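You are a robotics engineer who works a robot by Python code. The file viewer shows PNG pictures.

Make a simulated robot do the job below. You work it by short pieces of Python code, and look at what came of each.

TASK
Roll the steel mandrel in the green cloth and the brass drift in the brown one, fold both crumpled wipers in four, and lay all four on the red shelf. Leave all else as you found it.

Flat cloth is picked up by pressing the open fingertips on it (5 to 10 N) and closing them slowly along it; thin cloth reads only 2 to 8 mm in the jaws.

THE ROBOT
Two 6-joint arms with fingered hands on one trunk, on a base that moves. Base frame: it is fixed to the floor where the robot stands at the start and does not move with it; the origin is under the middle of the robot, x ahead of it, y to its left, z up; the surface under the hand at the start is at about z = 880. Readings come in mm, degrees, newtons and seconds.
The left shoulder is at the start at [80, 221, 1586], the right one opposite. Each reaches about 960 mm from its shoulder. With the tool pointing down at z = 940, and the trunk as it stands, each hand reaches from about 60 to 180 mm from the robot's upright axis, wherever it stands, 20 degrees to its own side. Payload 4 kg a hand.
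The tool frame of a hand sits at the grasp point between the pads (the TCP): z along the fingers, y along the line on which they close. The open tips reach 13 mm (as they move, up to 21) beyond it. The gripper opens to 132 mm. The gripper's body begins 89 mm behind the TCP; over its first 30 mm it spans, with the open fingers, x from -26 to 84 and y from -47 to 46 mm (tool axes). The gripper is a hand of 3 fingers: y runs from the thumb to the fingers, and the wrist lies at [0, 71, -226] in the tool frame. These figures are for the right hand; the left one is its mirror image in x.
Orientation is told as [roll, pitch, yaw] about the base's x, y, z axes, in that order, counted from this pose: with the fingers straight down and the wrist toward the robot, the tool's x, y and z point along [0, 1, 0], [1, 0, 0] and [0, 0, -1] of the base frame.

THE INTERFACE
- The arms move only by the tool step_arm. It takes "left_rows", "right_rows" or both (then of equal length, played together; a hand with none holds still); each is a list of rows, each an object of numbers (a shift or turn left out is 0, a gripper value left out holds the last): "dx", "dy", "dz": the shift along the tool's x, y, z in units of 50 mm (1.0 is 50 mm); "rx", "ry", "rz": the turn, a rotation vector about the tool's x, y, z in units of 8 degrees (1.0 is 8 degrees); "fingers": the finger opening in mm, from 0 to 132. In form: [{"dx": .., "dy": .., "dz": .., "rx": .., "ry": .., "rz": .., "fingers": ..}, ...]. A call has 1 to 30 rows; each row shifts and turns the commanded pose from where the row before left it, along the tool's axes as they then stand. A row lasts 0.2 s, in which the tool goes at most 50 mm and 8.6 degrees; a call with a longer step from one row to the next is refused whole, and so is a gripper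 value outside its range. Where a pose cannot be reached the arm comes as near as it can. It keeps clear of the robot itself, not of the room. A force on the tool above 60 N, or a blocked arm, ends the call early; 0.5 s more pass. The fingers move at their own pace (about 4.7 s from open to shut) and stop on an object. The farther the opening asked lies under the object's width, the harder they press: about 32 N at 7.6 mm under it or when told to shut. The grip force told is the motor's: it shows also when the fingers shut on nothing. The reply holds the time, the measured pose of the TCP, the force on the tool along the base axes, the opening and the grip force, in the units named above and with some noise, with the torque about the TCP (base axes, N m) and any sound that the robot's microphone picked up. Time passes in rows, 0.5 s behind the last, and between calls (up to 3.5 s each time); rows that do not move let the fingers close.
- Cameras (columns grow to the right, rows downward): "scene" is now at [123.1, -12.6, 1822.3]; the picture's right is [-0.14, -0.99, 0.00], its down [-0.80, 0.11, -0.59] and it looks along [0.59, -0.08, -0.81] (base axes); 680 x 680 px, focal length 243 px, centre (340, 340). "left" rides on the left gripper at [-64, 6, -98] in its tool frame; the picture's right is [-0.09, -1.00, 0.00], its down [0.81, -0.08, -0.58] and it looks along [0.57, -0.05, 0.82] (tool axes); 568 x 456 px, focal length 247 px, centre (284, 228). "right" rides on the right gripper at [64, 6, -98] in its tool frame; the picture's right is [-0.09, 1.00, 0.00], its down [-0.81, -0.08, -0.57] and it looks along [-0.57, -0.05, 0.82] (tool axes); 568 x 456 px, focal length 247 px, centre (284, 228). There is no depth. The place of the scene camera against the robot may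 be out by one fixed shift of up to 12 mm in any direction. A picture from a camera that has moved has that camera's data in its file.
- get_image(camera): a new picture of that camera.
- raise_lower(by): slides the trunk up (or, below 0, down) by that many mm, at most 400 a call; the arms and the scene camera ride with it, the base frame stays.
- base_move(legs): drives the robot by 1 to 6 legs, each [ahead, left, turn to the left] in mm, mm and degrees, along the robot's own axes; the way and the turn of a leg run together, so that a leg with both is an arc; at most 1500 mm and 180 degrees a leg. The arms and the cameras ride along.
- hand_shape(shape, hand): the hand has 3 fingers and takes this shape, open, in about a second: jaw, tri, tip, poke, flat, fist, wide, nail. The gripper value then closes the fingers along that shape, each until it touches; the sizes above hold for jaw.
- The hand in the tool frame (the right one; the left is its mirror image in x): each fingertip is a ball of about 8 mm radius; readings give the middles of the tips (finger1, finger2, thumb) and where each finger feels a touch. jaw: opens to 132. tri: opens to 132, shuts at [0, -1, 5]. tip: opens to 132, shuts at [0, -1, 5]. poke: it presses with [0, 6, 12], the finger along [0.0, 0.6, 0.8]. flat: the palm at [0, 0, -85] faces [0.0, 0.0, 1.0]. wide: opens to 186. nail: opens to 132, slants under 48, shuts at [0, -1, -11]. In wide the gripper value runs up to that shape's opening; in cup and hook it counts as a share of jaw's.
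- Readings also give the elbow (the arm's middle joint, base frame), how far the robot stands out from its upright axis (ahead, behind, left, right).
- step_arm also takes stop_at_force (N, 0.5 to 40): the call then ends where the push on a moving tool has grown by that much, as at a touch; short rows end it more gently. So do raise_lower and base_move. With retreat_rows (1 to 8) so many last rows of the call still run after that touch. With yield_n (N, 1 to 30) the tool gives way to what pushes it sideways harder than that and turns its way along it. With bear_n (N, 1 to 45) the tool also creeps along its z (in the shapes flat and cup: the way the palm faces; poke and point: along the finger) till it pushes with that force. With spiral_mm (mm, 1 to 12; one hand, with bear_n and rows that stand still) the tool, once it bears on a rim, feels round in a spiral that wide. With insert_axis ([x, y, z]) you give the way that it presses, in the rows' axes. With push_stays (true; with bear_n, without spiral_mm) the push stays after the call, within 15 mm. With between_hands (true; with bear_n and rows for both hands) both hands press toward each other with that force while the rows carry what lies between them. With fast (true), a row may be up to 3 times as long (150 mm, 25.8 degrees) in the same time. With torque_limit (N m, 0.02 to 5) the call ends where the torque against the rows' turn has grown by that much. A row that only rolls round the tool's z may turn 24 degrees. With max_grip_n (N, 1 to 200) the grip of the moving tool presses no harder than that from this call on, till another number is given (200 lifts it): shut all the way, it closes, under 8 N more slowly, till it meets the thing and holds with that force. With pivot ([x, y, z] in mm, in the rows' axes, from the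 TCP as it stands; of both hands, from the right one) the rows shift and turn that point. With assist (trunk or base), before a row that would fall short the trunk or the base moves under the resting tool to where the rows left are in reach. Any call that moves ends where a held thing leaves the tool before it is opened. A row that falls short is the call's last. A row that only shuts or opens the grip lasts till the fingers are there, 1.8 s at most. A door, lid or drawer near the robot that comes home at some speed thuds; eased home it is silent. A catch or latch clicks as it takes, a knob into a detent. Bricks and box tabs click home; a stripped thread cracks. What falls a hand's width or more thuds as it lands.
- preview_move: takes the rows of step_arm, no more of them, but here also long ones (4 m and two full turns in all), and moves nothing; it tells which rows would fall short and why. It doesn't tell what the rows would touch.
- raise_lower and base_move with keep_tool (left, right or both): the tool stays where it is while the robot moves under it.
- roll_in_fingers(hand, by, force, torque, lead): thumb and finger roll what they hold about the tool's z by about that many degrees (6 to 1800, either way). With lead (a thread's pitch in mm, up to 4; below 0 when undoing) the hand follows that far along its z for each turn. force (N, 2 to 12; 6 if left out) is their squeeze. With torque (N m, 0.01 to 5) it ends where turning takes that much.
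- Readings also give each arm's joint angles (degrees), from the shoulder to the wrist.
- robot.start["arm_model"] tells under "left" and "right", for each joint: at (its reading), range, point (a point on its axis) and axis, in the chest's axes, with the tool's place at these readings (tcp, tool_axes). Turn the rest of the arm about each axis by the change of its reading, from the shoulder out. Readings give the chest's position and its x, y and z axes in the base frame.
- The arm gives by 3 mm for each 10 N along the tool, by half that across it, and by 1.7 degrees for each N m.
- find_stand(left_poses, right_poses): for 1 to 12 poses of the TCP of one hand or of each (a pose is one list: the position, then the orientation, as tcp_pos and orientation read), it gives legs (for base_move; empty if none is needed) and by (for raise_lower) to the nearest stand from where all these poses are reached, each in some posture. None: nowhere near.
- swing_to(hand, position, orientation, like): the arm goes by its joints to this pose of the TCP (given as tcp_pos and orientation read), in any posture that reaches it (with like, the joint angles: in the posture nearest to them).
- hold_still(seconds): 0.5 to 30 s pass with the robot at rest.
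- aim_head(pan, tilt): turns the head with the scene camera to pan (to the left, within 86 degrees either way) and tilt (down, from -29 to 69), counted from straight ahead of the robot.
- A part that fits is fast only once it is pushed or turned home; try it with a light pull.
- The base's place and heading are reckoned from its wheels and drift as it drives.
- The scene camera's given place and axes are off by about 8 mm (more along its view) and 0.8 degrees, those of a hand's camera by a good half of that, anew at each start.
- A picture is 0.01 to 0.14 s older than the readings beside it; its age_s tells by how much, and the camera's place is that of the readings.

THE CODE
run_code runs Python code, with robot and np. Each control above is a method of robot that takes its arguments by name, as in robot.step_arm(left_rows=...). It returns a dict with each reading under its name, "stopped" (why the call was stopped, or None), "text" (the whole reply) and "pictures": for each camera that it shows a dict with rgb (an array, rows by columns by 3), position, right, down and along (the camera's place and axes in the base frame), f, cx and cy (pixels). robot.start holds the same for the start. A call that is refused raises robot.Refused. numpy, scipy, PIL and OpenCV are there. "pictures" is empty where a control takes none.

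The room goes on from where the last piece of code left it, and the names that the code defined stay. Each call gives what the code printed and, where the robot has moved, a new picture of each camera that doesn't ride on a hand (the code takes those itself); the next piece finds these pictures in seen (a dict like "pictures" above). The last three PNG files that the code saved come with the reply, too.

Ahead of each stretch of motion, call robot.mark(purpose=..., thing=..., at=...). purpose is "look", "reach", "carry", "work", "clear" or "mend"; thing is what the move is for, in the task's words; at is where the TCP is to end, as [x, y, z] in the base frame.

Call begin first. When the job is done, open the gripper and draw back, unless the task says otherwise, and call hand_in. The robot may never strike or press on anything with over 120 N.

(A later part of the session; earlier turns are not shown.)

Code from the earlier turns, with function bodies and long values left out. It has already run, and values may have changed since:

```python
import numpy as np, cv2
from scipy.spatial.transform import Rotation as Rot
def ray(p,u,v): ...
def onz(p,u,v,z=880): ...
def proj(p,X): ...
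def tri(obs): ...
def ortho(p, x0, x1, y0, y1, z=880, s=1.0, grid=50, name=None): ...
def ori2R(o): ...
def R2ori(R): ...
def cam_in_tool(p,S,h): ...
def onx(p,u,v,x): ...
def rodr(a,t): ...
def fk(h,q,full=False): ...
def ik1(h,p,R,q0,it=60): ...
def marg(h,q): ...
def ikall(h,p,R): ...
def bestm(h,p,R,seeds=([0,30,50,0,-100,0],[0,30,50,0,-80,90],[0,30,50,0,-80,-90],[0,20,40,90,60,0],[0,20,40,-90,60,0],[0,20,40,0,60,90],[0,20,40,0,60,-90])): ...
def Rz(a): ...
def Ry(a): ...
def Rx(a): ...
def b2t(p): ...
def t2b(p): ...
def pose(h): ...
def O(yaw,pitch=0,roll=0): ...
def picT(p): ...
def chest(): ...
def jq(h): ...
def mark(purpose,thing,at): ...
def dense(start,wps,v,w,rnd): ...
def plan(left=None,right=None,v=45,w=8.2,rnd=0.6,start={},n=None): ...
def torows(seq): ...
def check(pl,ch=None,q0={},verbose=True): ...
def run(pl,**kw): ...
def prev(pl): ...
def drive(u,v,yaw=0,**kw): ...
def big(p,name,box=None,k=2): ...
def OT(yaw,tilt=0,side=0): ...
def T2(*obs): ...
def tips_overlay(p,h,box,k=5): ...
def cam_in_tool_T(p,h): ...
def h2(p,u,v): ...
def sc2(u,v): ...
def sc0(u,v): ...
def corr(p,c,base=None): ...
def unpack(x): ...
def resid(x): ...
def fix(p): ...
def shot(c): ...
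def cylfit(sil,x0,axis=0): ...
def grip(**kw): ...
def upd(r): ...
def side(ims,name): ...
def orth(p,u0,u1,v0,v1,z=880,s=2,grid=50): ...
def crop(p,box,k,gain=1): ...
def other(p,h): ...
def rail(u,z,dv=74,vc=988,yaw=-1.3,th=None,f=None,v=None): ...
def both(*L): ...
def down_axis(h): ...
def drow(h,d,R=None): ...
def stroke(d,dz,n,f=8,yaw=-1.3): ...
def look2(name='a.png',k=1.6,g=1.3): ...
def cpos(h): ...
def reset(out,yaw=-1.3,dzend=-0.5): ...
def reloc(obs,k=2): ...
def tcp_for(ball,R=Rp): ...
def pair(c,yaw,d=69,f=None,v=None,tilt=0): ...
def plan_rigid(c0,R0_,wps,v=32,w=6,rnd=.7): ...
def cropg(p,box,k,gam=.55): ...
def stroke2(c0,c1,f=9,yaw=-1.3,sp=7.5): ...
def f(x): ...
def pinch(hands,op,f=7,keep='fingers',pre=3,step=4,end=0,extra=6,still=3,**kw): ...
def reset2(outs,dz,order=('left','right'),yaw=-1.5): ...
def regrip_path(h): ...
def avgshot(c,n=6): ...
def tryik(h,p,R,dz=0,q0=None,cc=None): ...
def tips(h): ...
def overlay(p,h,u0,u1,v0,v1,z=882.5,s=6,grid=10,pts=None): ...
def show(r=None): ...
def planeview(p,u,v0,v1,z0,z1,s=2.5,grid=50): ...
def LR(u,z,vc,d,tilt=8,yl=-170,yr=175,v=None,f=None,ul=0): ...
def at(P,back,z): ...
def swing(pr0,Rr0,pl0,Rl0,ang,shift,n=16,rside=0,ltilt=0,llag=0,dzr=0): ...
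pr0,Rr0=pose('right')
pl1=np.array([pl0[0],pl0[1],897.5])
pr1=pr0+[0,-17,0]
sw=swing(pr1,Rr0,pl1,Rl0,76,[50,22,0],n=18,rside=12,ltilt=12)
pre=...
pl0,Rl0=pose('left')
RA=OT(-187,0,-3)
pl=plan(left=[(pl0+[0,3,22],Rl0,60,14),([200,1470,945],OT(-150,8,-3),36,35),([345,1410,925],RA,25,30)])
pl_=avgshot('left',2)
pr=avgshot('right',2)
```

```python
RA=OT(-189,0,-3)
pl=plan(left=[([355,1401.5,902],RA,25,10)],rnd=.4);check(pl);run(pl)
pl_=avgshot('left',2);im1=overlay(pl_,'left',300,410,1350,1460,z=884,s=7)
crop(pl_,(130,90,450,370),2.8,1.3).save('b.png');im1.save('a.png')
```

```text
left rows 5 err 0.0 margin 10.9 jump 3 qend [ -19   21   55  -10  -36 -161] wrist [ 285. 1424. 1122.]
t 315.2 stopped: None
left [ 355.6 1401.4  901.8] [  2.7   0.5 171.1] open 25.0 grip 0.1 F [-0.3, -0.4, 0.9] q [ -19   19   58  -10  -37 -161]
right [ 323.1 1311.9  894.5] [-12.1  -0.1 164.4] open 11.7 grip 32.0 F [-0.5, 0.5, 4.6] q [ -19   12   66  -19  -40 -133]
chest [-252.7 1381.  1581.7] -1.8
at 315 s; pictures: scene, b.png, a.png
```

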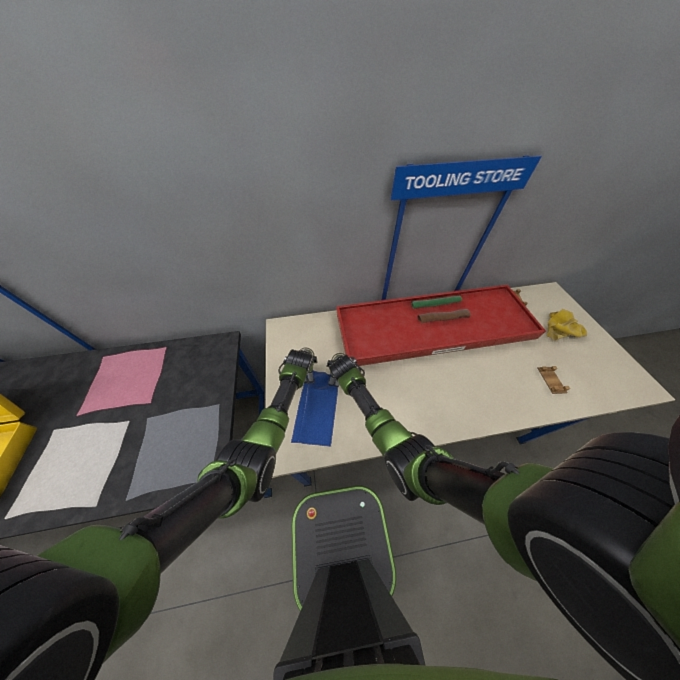

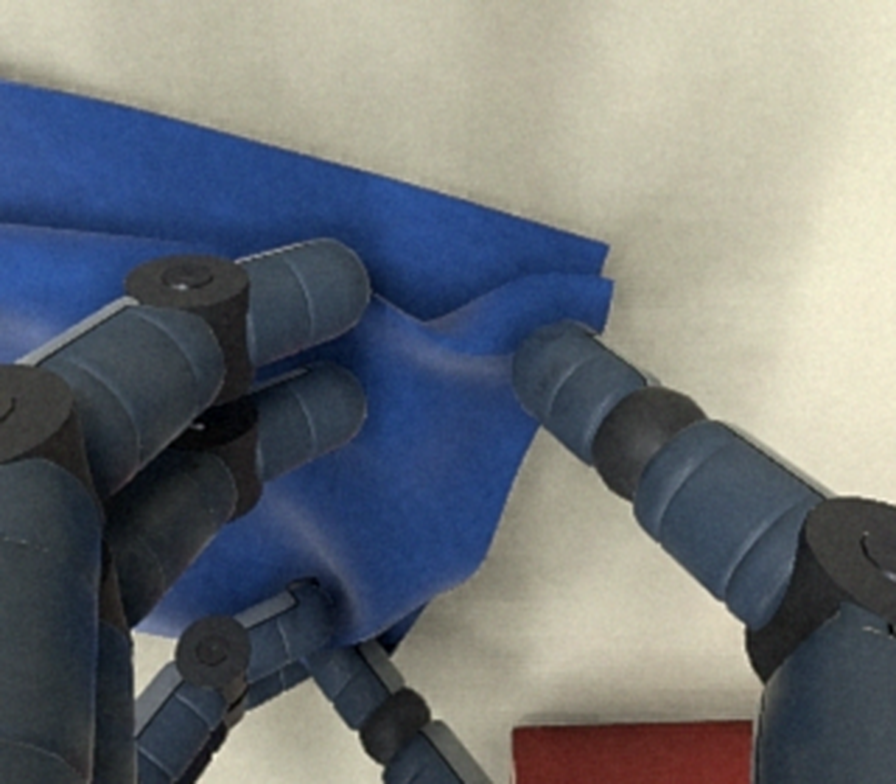

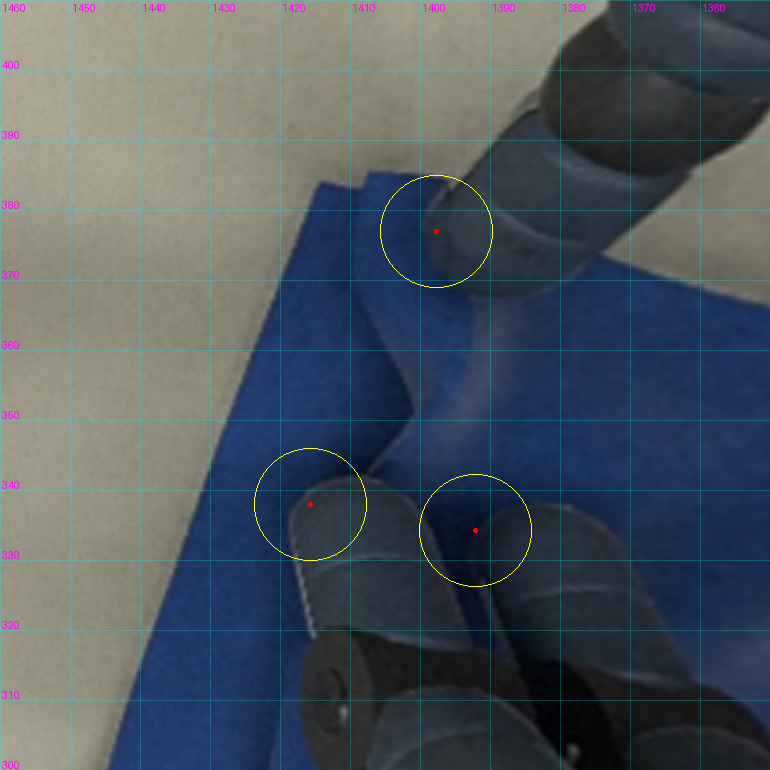

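```python
pinch(['left'],25,f=8,keep='thumb',pre=5,extra=3)
pl_=avgshot('left',2);pr=avgshot('right',2)
side([crop(pr,(130,90,450,370),2.8,1.3),crop(pl_,(130,90,450,370),2.8,1.3)],'a.png')
```

```text
t 318.4 stopped: None
left [ 371.2 1397.9  892.1] [  2.9   0.6 171. ] open 5.5 grip 31.9 F [-2.7, -0.4, 9.1] q [ -19   24   50  -10  -33 -161]
right [ 323.  1311.9  894.6] [-12.1   0.  164.4] open 11.7 grip 32.1 F [0.4, 0.9, 3.7] q [ -19   12   66  -19  -40 -133]
chest [-253.9 1381.  1581.7] -1.8
left tips [[-13.1, 1.7, 0.9], [12.5, 4.5, 2.2], [-0.4, 0.7, -3.3]] touch None
at 318 s; pictures: scene, a.png
```

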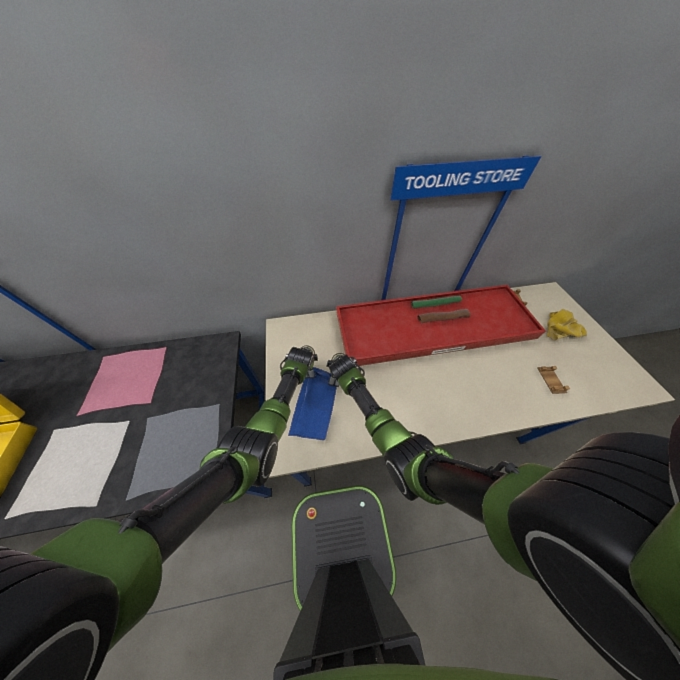

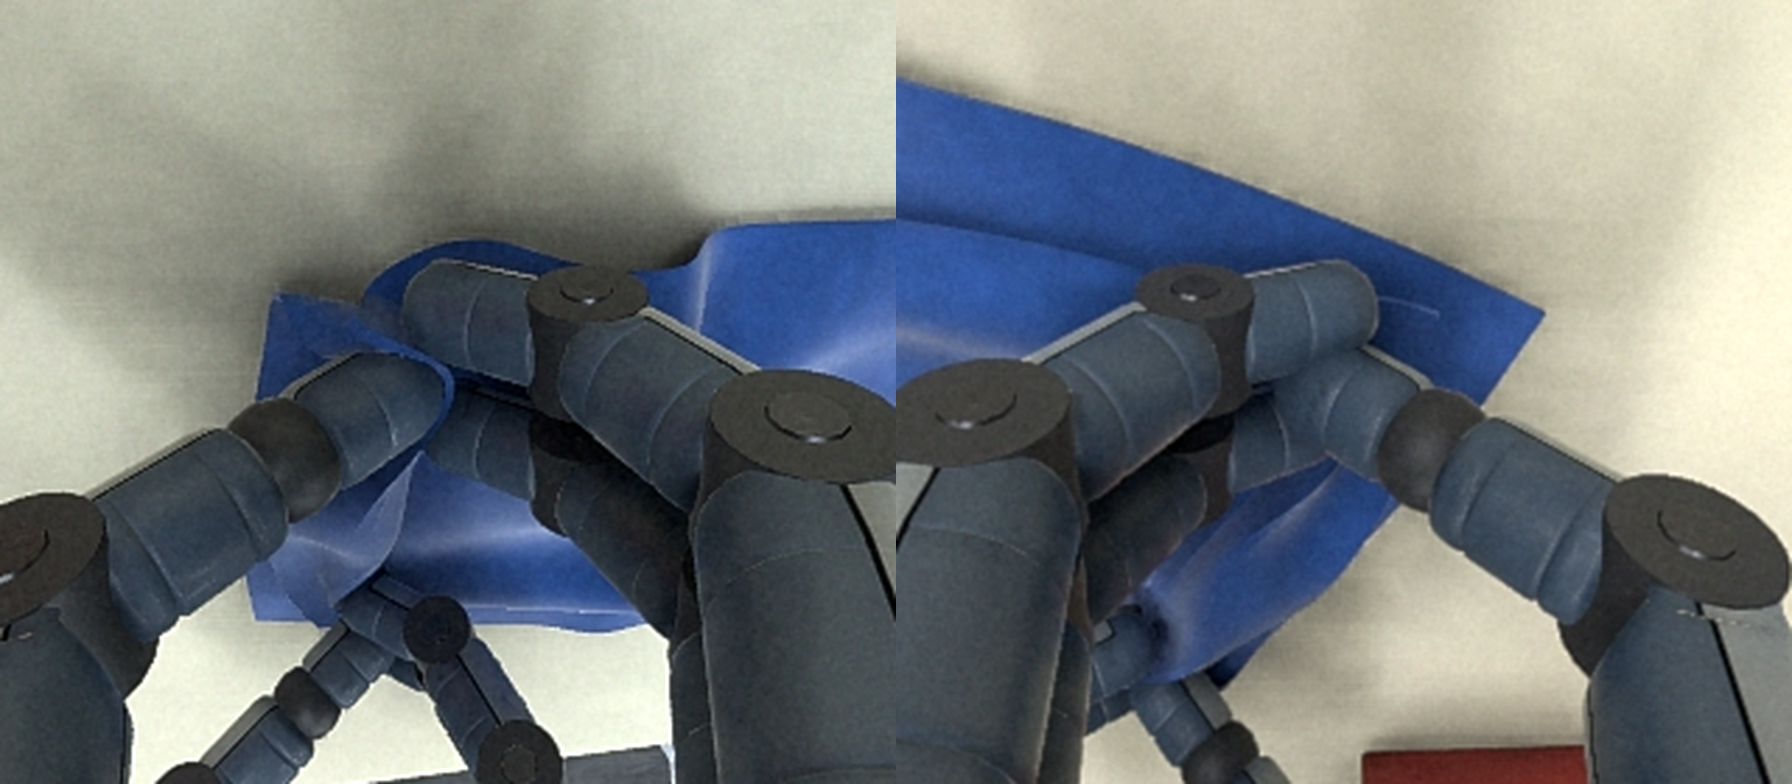

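```python
pl0,Rl0=pose('left');pr0,Rr0=pose('right')
pl=plan(left=[(pl0+[0,0,12],None,None,6),([372,1402,935],OT(-187,6,-5),None,10)],right=[(pr0+[8,-2,10],None,None,6),([348,1307,935],OT(166,6,11),None,12)])
check(pl)
mark('work','blue wiper',[360,1355,935])
run(pl)
pl_=avgshot('left',2);pr=avgshot('right',2);ps=avgshot('scene')
side([crop(pr,(0,0,568,456),1.6,1.3),crop(pl_,(0,0,568,456),1.6,1.3)],'h.png')
```

```text
left rows 9 err 0.0 margin 11.2 jump 4 qend [ -19   18   63  -12  -35 -157] wrist [ 279. 1429. 1146.]
right rows 9 err 0.0 margin 36.1 jump 3 qend [ -18   14   69  -18  -41 -136] wrist [ 256. 1282. 1146.]
arm gap 128
t 320.5 stopped: None
left [ 371.7 1402.1  932.1] [  4.    6.5 173.6] open 2.3 grip 31.9 F [-0.4, -0.8, 0.8] q [ -19   16   66  -13  -37 -157]
right [ 347.7 1306.6  933.4] [-12.1   3.1 164.9] open 11.6 grip 32.0 F [0.0, 0.1, -0.3] q [ -18   12   72  -19  -43 -136]
chest [-252.  1380.9 1581.6] -1.8
at 320 s; pictures: scene, h.png
```

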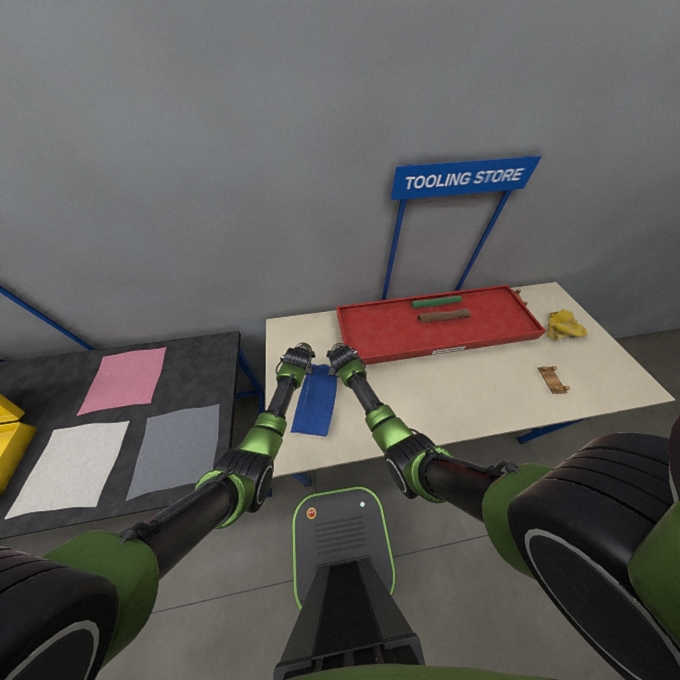

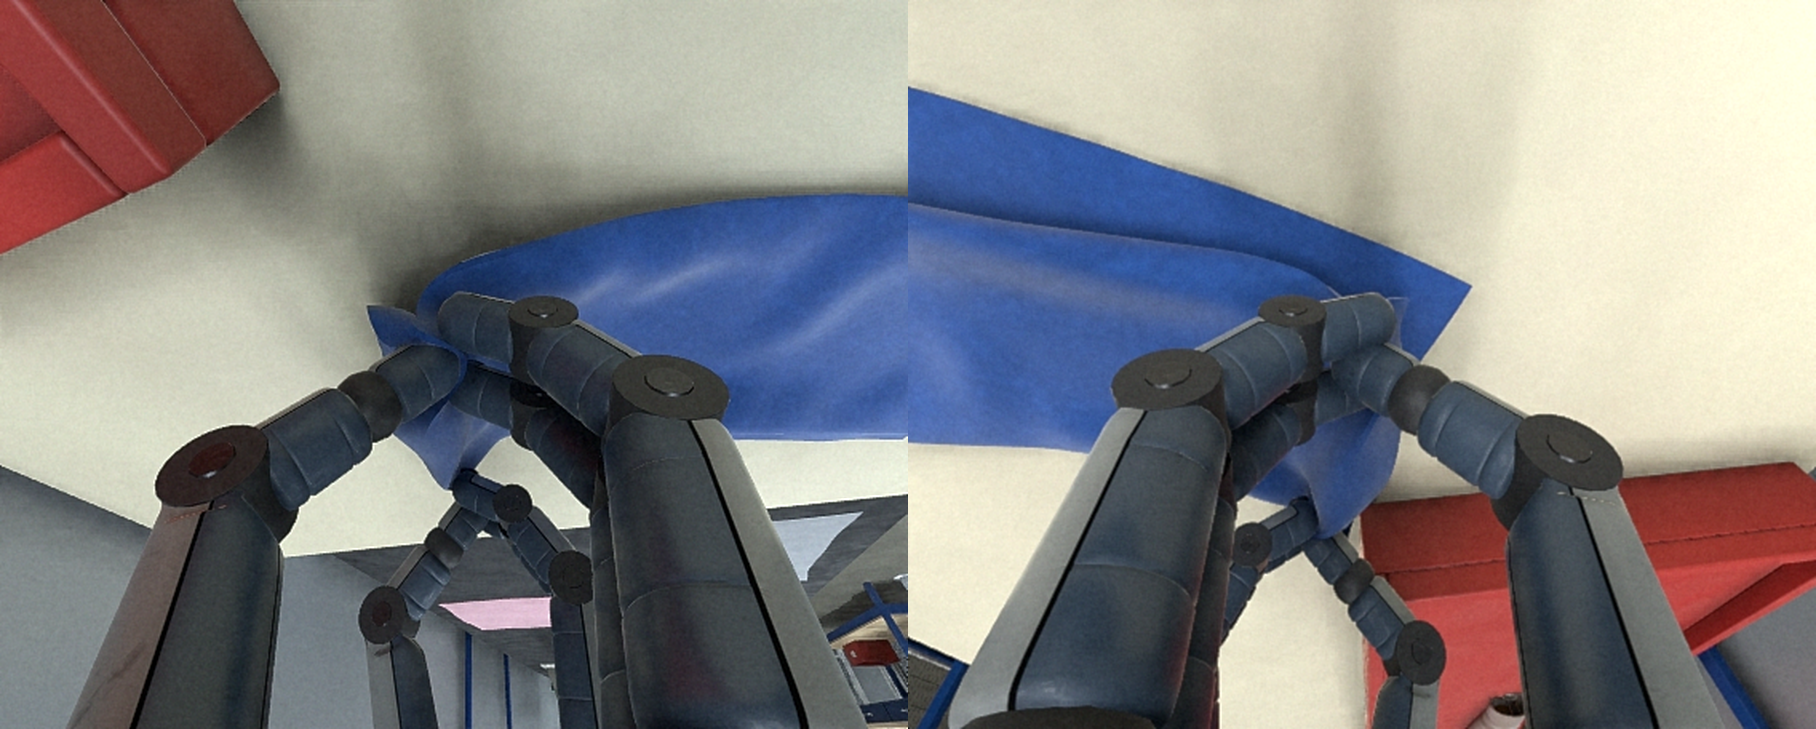

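```python
CLo=onz(pl_,563/1.6,287/1.6,882);E1=onz(pl_,352/1.6,200/1.6,882);E2=onz(pl_,2/1.6,88/1.6,882);E3=onz(pl_,515/1.6,355/1.6,882)
print(CLo,E1,E2,E3)
side([overlay(pl_,'left',230,440,1310,1500,z=882,s=4),orth(ps,60,440,1250,1560,883,2.2)],'a.png')
side([crop(pl_,(200,130,380,360),4,1.4),crop(pr,(200,160,380,360),4.6,1.4)],'b.png')
```

```text
[ 418.  1394.8  882. ] [ 340.1 1432.5  882. ] [ 254.9 1464.9  882. ] [ 401.  1361.4  882. ]
at 320 s; pictures: a.png, b.png
```

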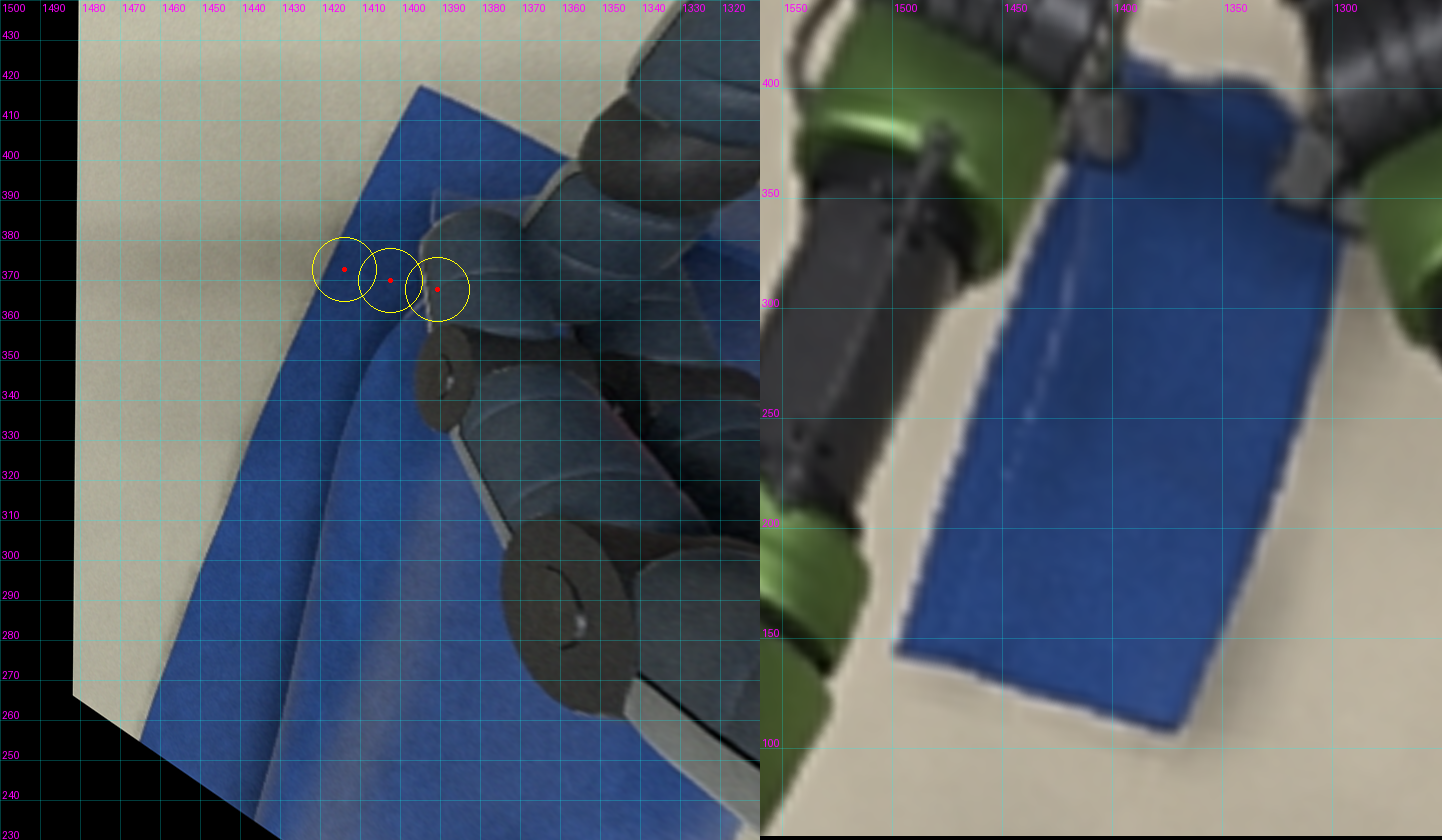

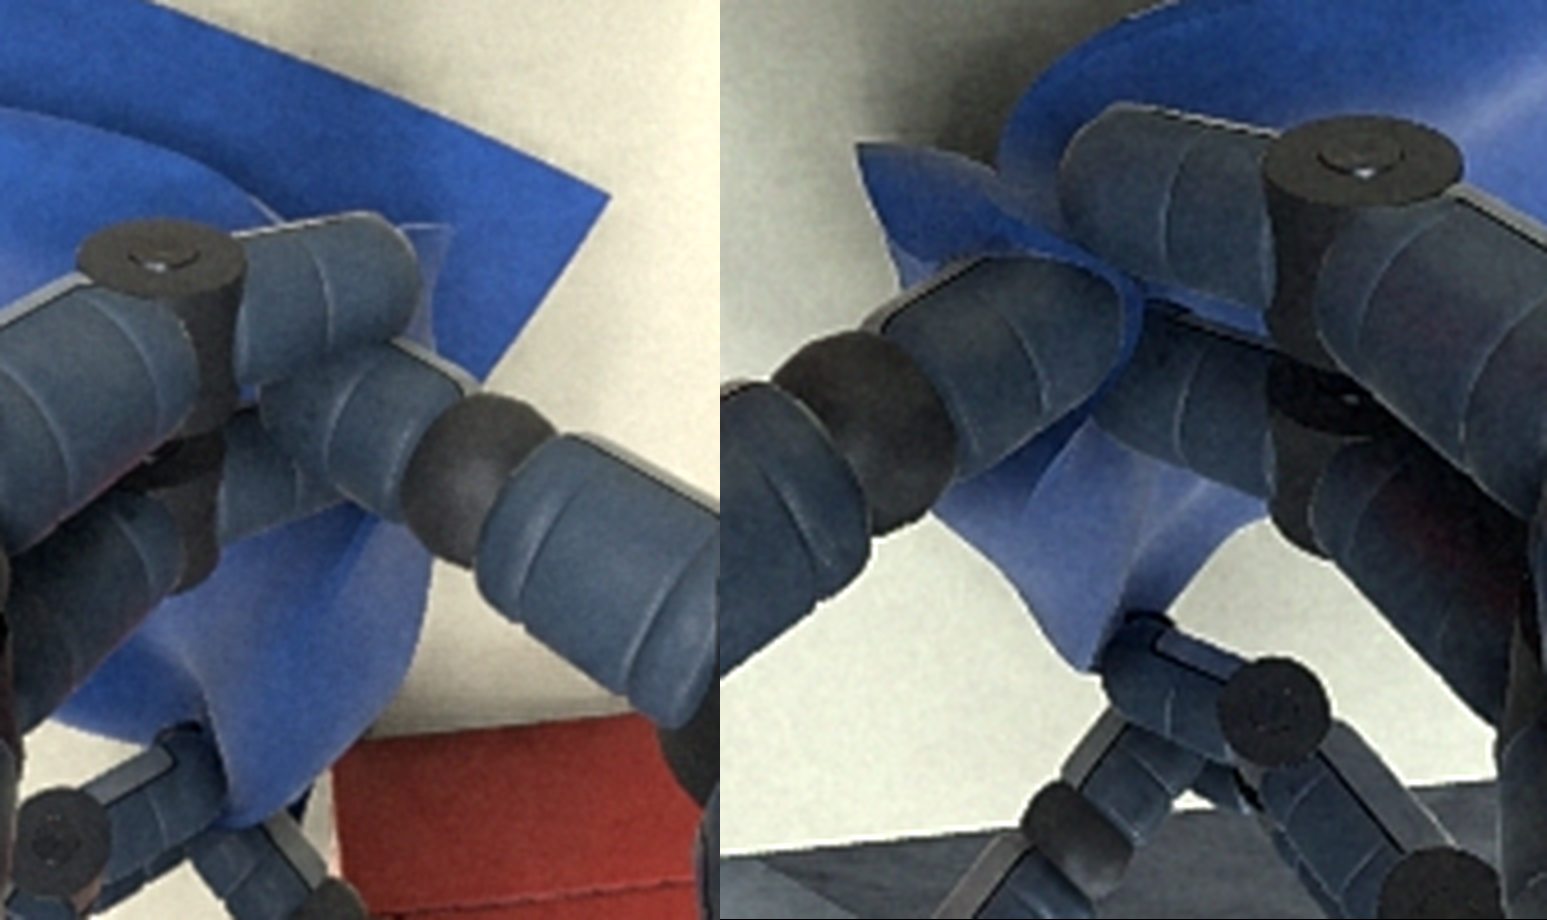

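```python
mark('mend','blue wiper',[378,1390,900])
pl=plan(left=[([376,1391,907],OT(-190,0,-3),None,8)],right=[([346,1301,897.5],OT(163,2,11),None,10)],rnd=.5)
check(pl);run(pl)
pl_=avgshot('left',2);pr=avgshot('right',2)
side([overlay(pl_,'left',310,440,1340,1470,z=882,s=6),crop(pl_,(200,100,400,360),3,1.4)],'a.png')
```

```text
left rows 7 err 0.0 margin 9.9 jump 4 qend [ -19   25   49   -9  -34 -162] wrist [ 306. 1415. 1127.]
right rows 7 err 0.0 margin 36.6 jump 3 qend [ -17   17   58  -19  -39 -133] wrist [ 270. 1279. 1115.]
arm gap 125
t 322.4 stopped: None
left [ 376.1 1391.   906.8] [  3.3   0.9 169.9] open 2.3 grip 31.8 F [-0.6, -0.3, 1.4] q [ -19   23   53   -8  -35 -163]
right [ 345.8 1301.   897.9] [-11.   -1.  163.1] open 11.4 grip 32.5 F [0.1, 0.5, 0.4] q [ -17   16   62  -19  -40 -134]
chest [-251.9 1380.9 1581.6] -1.8
at 322 s; pictures: scene, a.png
```

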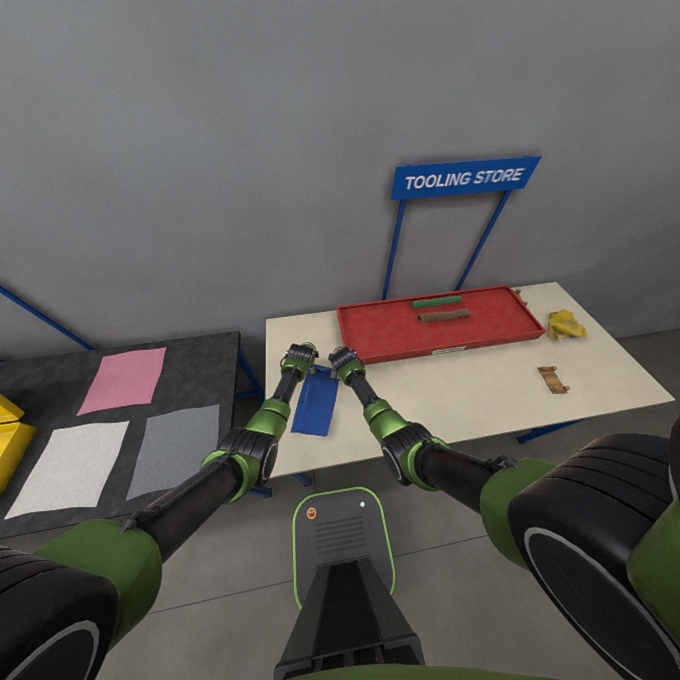

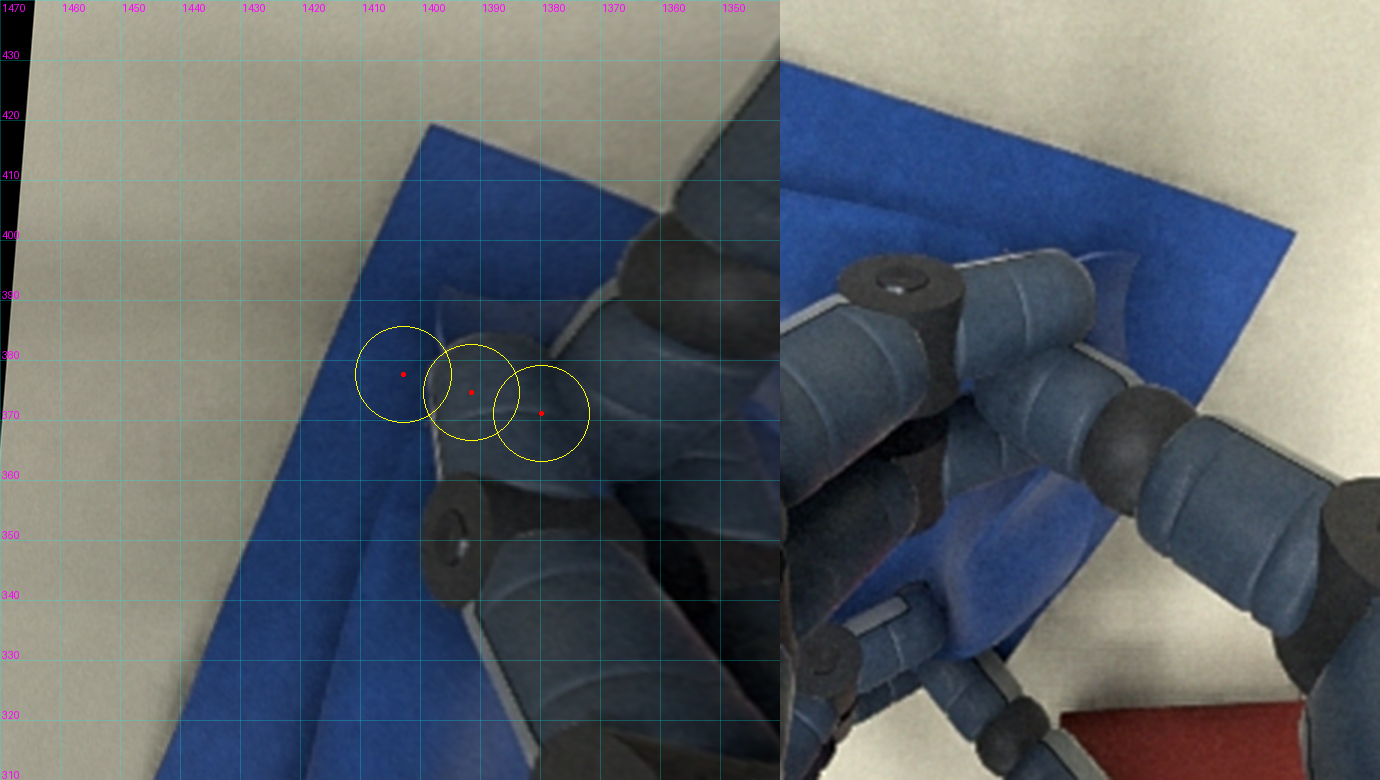

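```python
RA=OT(-191,0,-3)
pl=plan(left=[([386,1381.5,898],RA,None,6)],rnd=.4);check(pl);run(pl)
n=5;rows=[{'dy':-8/n/50,'dz':-3/n/50,'fingers':round(6+(21-6)*(i+1)/n,1)} for i in range(n)]+[{}]
r=robot.step_arm(left_rows=rows);show(r)
pl_=avgshot('left',2);pr=avgshot('right',2)
side([overlay(pl_,'left',320,440,1340,1460,z=882,s=6.5),crop(pl_,(200,100,400,360),3,1.4)],'a.png')
```

```text
left rows 5 err 0.0 margin 9.4 jump 4 qend [ -20   29   40  -10  -29 -162] wrist [ 317. 1407. 1118.]
t 323.7 stopped: None
left [ 386.  1381.5  898.3] [  2.9   0.3 169.4] open 2.3 grip 31.7 F [-0.9, -0.2, 1.0] q [ -20   28   45  -10  -32 -162]
right [ 346.1 1300.9  897.9] [-11.   -1.  163.1] open 11.4 grip 31.7 F [-0.2, 0.5, 0.2] q [ -17   16   62  -19  -40 -134]
chest [-251.4 1380.7 1581.6] -1.8
t 325.0 stopped: None
left [ 393.5 1380.   900.8] [  2.9   0.3 169.4] open 20.5 grip 0.0 F [-0.5, -0.5, 0.4] q [ -20   29   42  -10  -31 -162]
right [ 346.1 1300.9  897.8] [-11.   -1.  163.1] open 11.4 grip 31.9 F [-0.2, 0.5, 0.3] q [ -17   16   62  -19  -40 -134]
chest [-251.4 1380.7 1581.6] -1.8
at 325 s; pictures: scene, a.png
```

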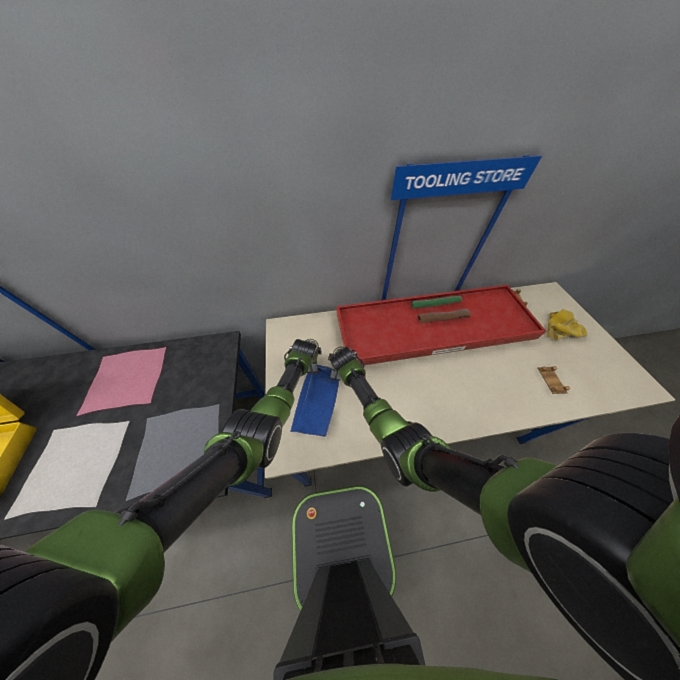

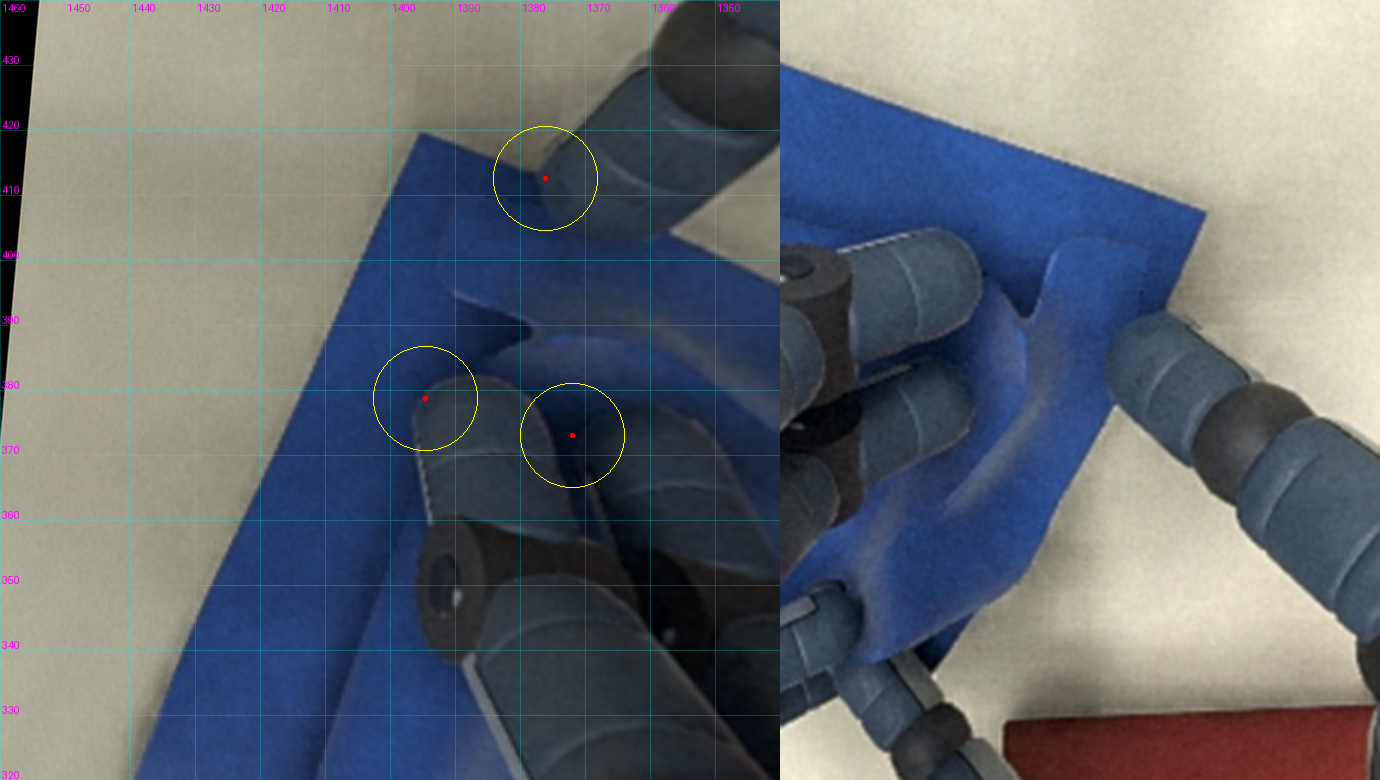

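```python
p,R=pose('left')
pl=plan(left=[(p+[-0.3,8.5,0],None,None,4)],rnd=.3);run(pl)
pl_=avgshot('left',2);im1=overlay(pl_,'left',340,440,1350,1440,z=882,s=7.8)
pinch(['left'],20.5,f=8,keep='fingers',pre=4,extra=3)
pl_=avgshot('left',2);pr=avgshot('right',2)
side([im1,crop(pl_,(200,100,400,360),3,1.4),crop(pr,(200,160,380,360),3.9,1.4)],'a.png')
```

```text
t 326.2 stopped: None
left [ 392.9 1388.6  900.6] [  2.9   0.3 169.4] open 20.8 grip 0.1 F [0.2, -0.9, 0.7] q [ -19   28   44   -8  -32 -163]
right [ 345.9 1301.   897.9] [-11.   -1.  163.1] open 11.4 grip 31.7 F [-0.1, 0.4, 0.4] q [ -17   16   62  -19  -40 -134]
chest [-251.5 1380.9 1581.6] -1.8
t 329.4 stopped: None
left [ 382.5 1390.2  891.6] [  2.9   0.5 169.4] open 12.7 grip 31.8 F [1.8, -1.0, 8.4] q [ -19   27   45   -9  -31 -163]
right [ 345.8 1301.   898. ] [-11.   -1.  163.1] open 11.4 grip 32.9 F [0.0, 0.5, 0.5] q [ -17   16   62  -19  -40 -134]
chest [-252.2 1380.9 1581.7] -1.8
left tips [[-12.0, 7.1, 1.0], [12.4, 7.0, 1.3], [0.6, -5.7, -1.5]] touch None
at 329 s; pictures: scene
```

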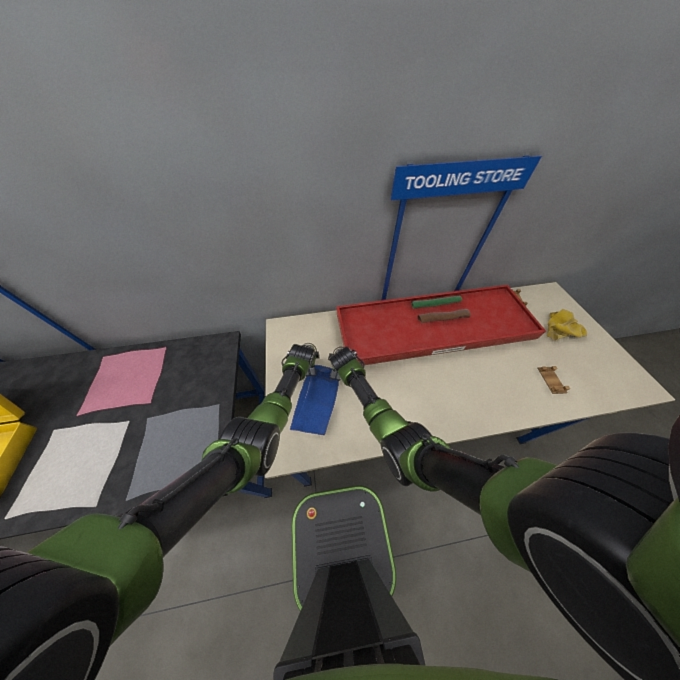

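```python
side([im1,crop(pl_,(200,100,400,360),3,1.4),crop(pr,(200,160,380,360),3.9,1.4)],'a.png')
```

```text
at 329 s; pictures: none, as the robot has not moved
```

```python
import os
side([im1,crop(pl_,(200,100,400,360),3,1.4),crop(pr,(200,160,380,360),3.9,1.4)],'c1.png')
print(os.getcwd(),[(f,os.path.getsize(f)) for f in os.listdir('.') if f.endswith('.png')])
```

```text
/workdir/runs/start0 [('r.png', 729115), ('a.png', 1302536), ('c.png', 993225), ('s.png', 1046182), ('h.png', 1567206), ('l.png', 1092215), ('c1.png', 1302536), ('b.png', 1121480)]
at 329 s; pictures: none, as the robot has not moved
```

View /workdir/runs/start0/c1.png

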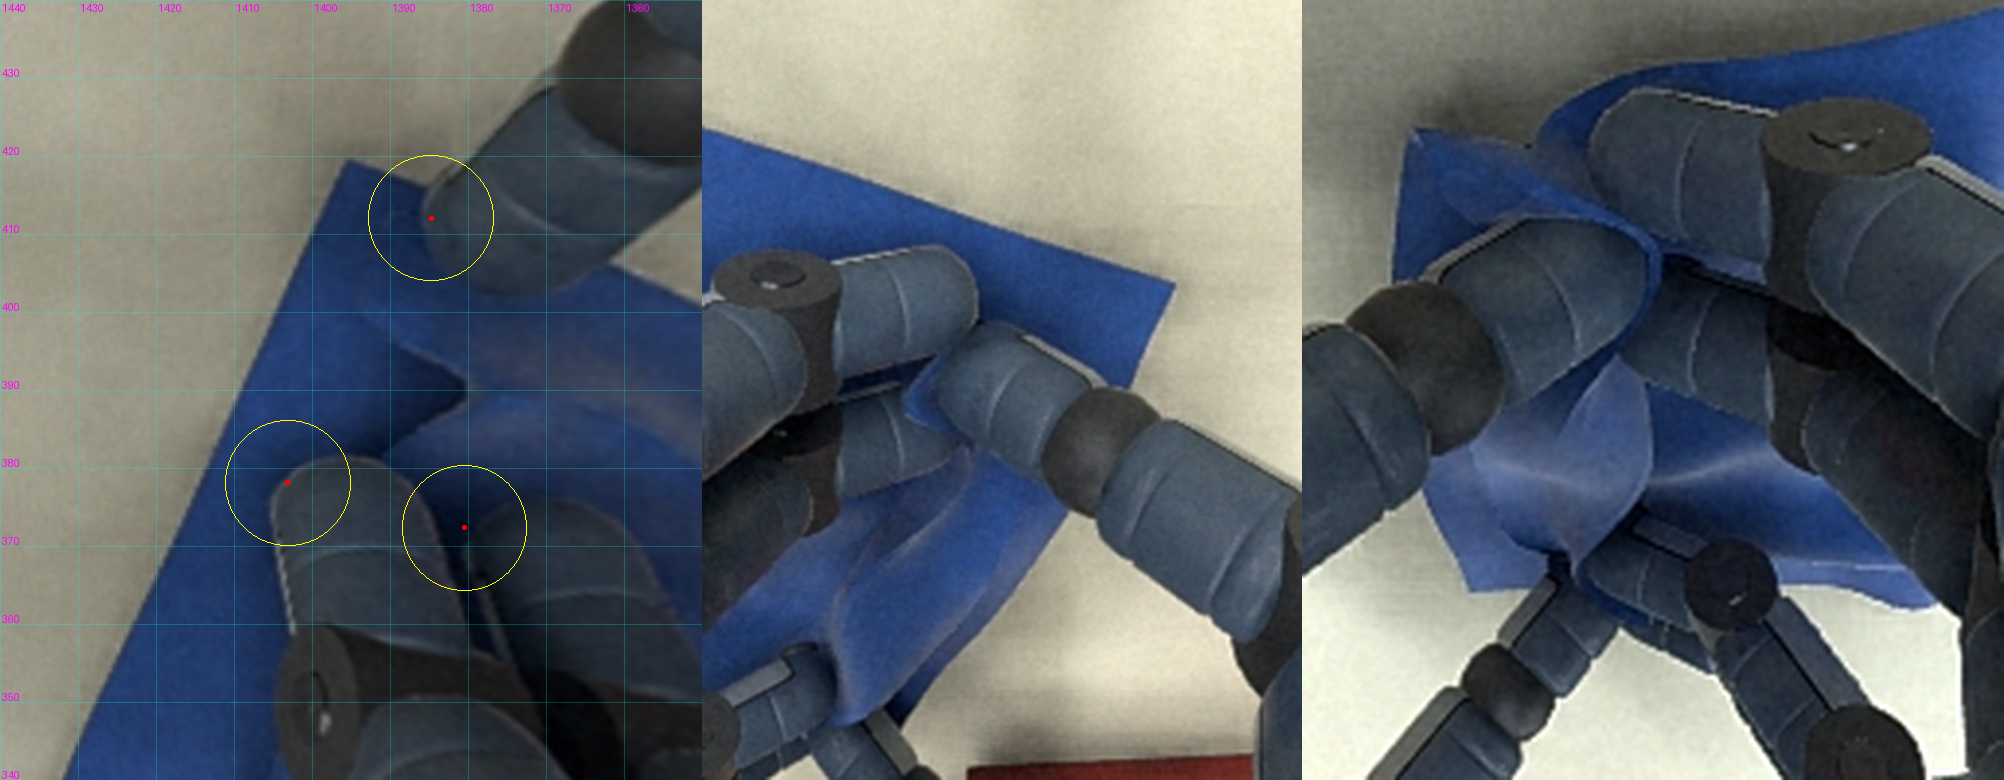

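```python
p,R=pose('left')
pl=plan(left=[(p+[0,0,19],None,None,8)],rnd=.3);run(pl)
pl_=avgshot('left',2);pr=avgshot('right',2)
side([crop(pl_,(170,100,400,360),3.4,1.4),crop(pr,(200,160,380,360),4.4,1.4)],'a.png')
```

```text
t 330.8 stopped: None
left [ 380.6 1390.5  906.7] [  2.9   0.3 169.4] open 12.5 grip 32.4 F [0.0, -0.4, 0.1] q [ -19   25   51   -8  -35 -164]
right [ 346.1 1301.   897.8] [-11.   -1.  163.1] open 11.4 grip 32.3 F [-0.1, 0.5, 0.4] q [ -17   16   62  -19  -40 -134]
chest [-251.4 1380.8 1581.6] -1.8
at 331 s; pictures: scene, a.png
```

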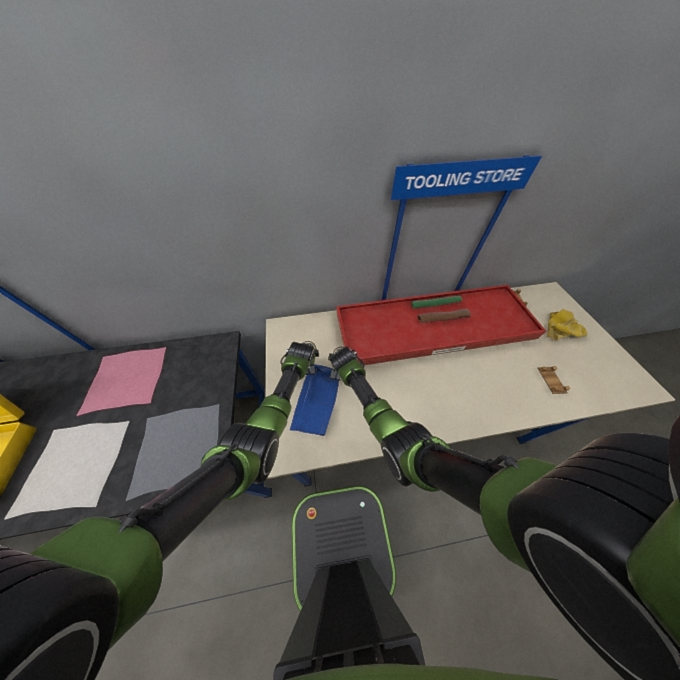

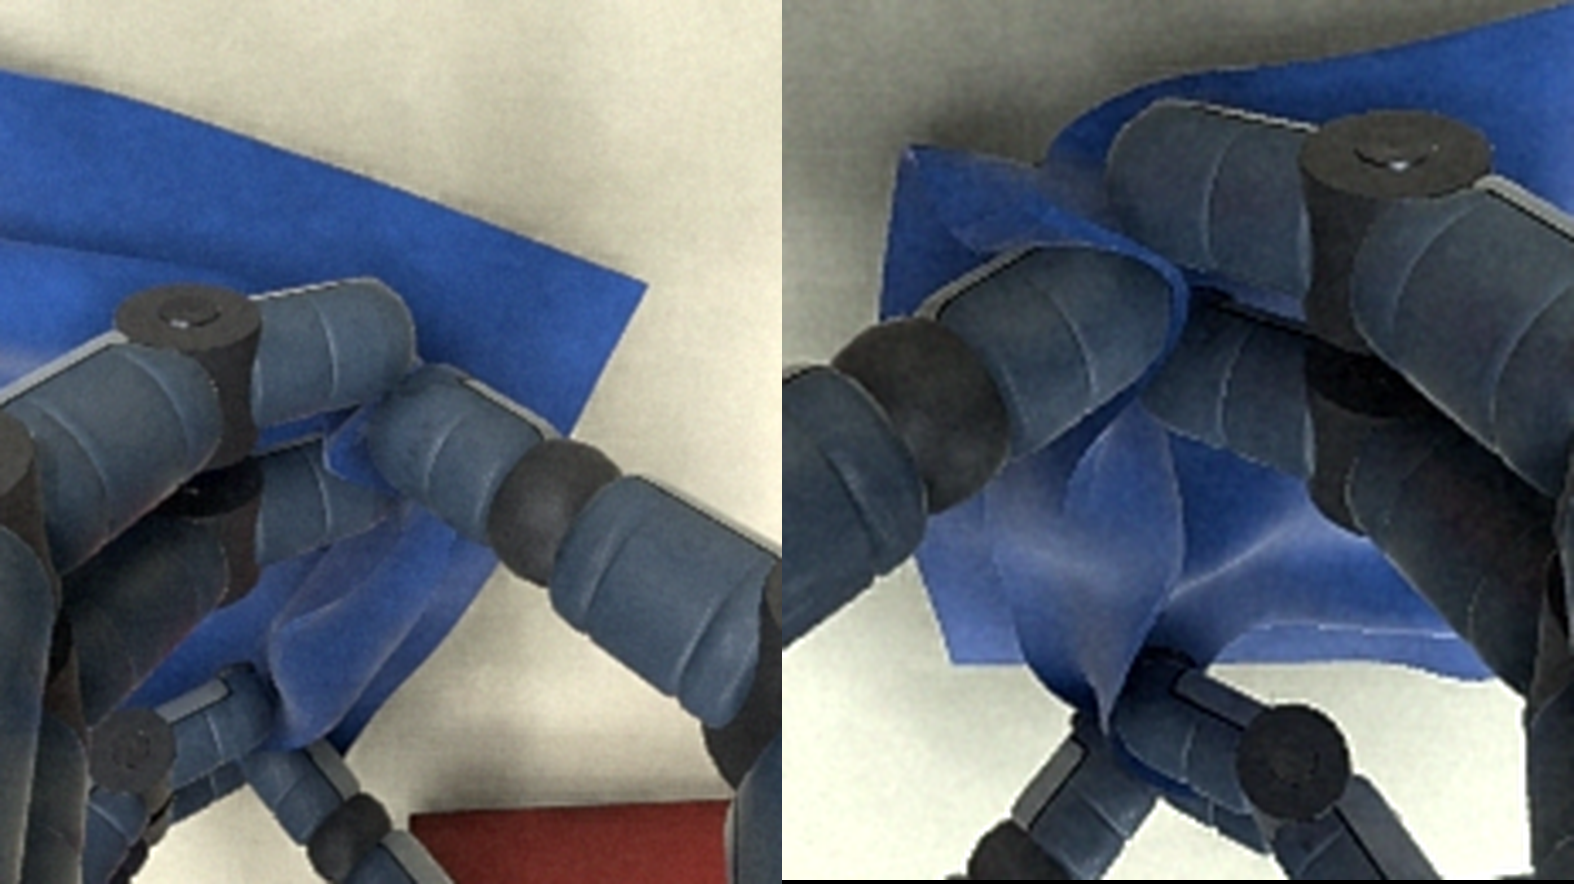

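```python
p,R=pose('left');ya=R[:,1].copy()
RA=Rot.from_rotvec(R[:,0]*0).as_matrix()@OT(-191,-4,-3)
pl=plan(left=[(p+[0,0,-2],R,12,4),(p-ya*15+[0,0,-3],R,30,5),(p-ya*17+[0,1,-7.5],RA,30,3)],rnd=.3);check(pl);run(pl)
pl_=avgshot('left',2);pr=avgshot('right',2)
side([overlay(pl_,'left',340,440,1350,1440,z=882,s=7.8),crop(pl_,(200,100,400,360),3,1.4)],'a.png');print(np.round(tips('left'),1))
```

```text
left rows 7 err 0.0 margin 5.6 jump 6 qend [ -18   36   29   -5  -28 -166] wrist [ 344. 1414. 1123.]
t 332.8 stopped: None
left [ 397.4 1388.7  899.2] [  3.5  -3.3 168.7] open 27.3 grip 0.1 F [0.1, -0.9, 0.8] q [ -18   33   36   -5  -32 -167]
right [ 345.9 1301.   898. ] [-11.   -1.  163.1] open 11.4 grip 32.1 F [0.0, 0.5, 0.3] q [ -17   16   62  -19  -41 -134]
chest [-251.4 1380.8 1581.6] -1.8
[[ 377.8 1404.2  895.2]
 [ 373.4 1381.4  894.7]
 [ 419.9 1383.6  893.2]]
at 333 s; pictures: scene, a.png
```

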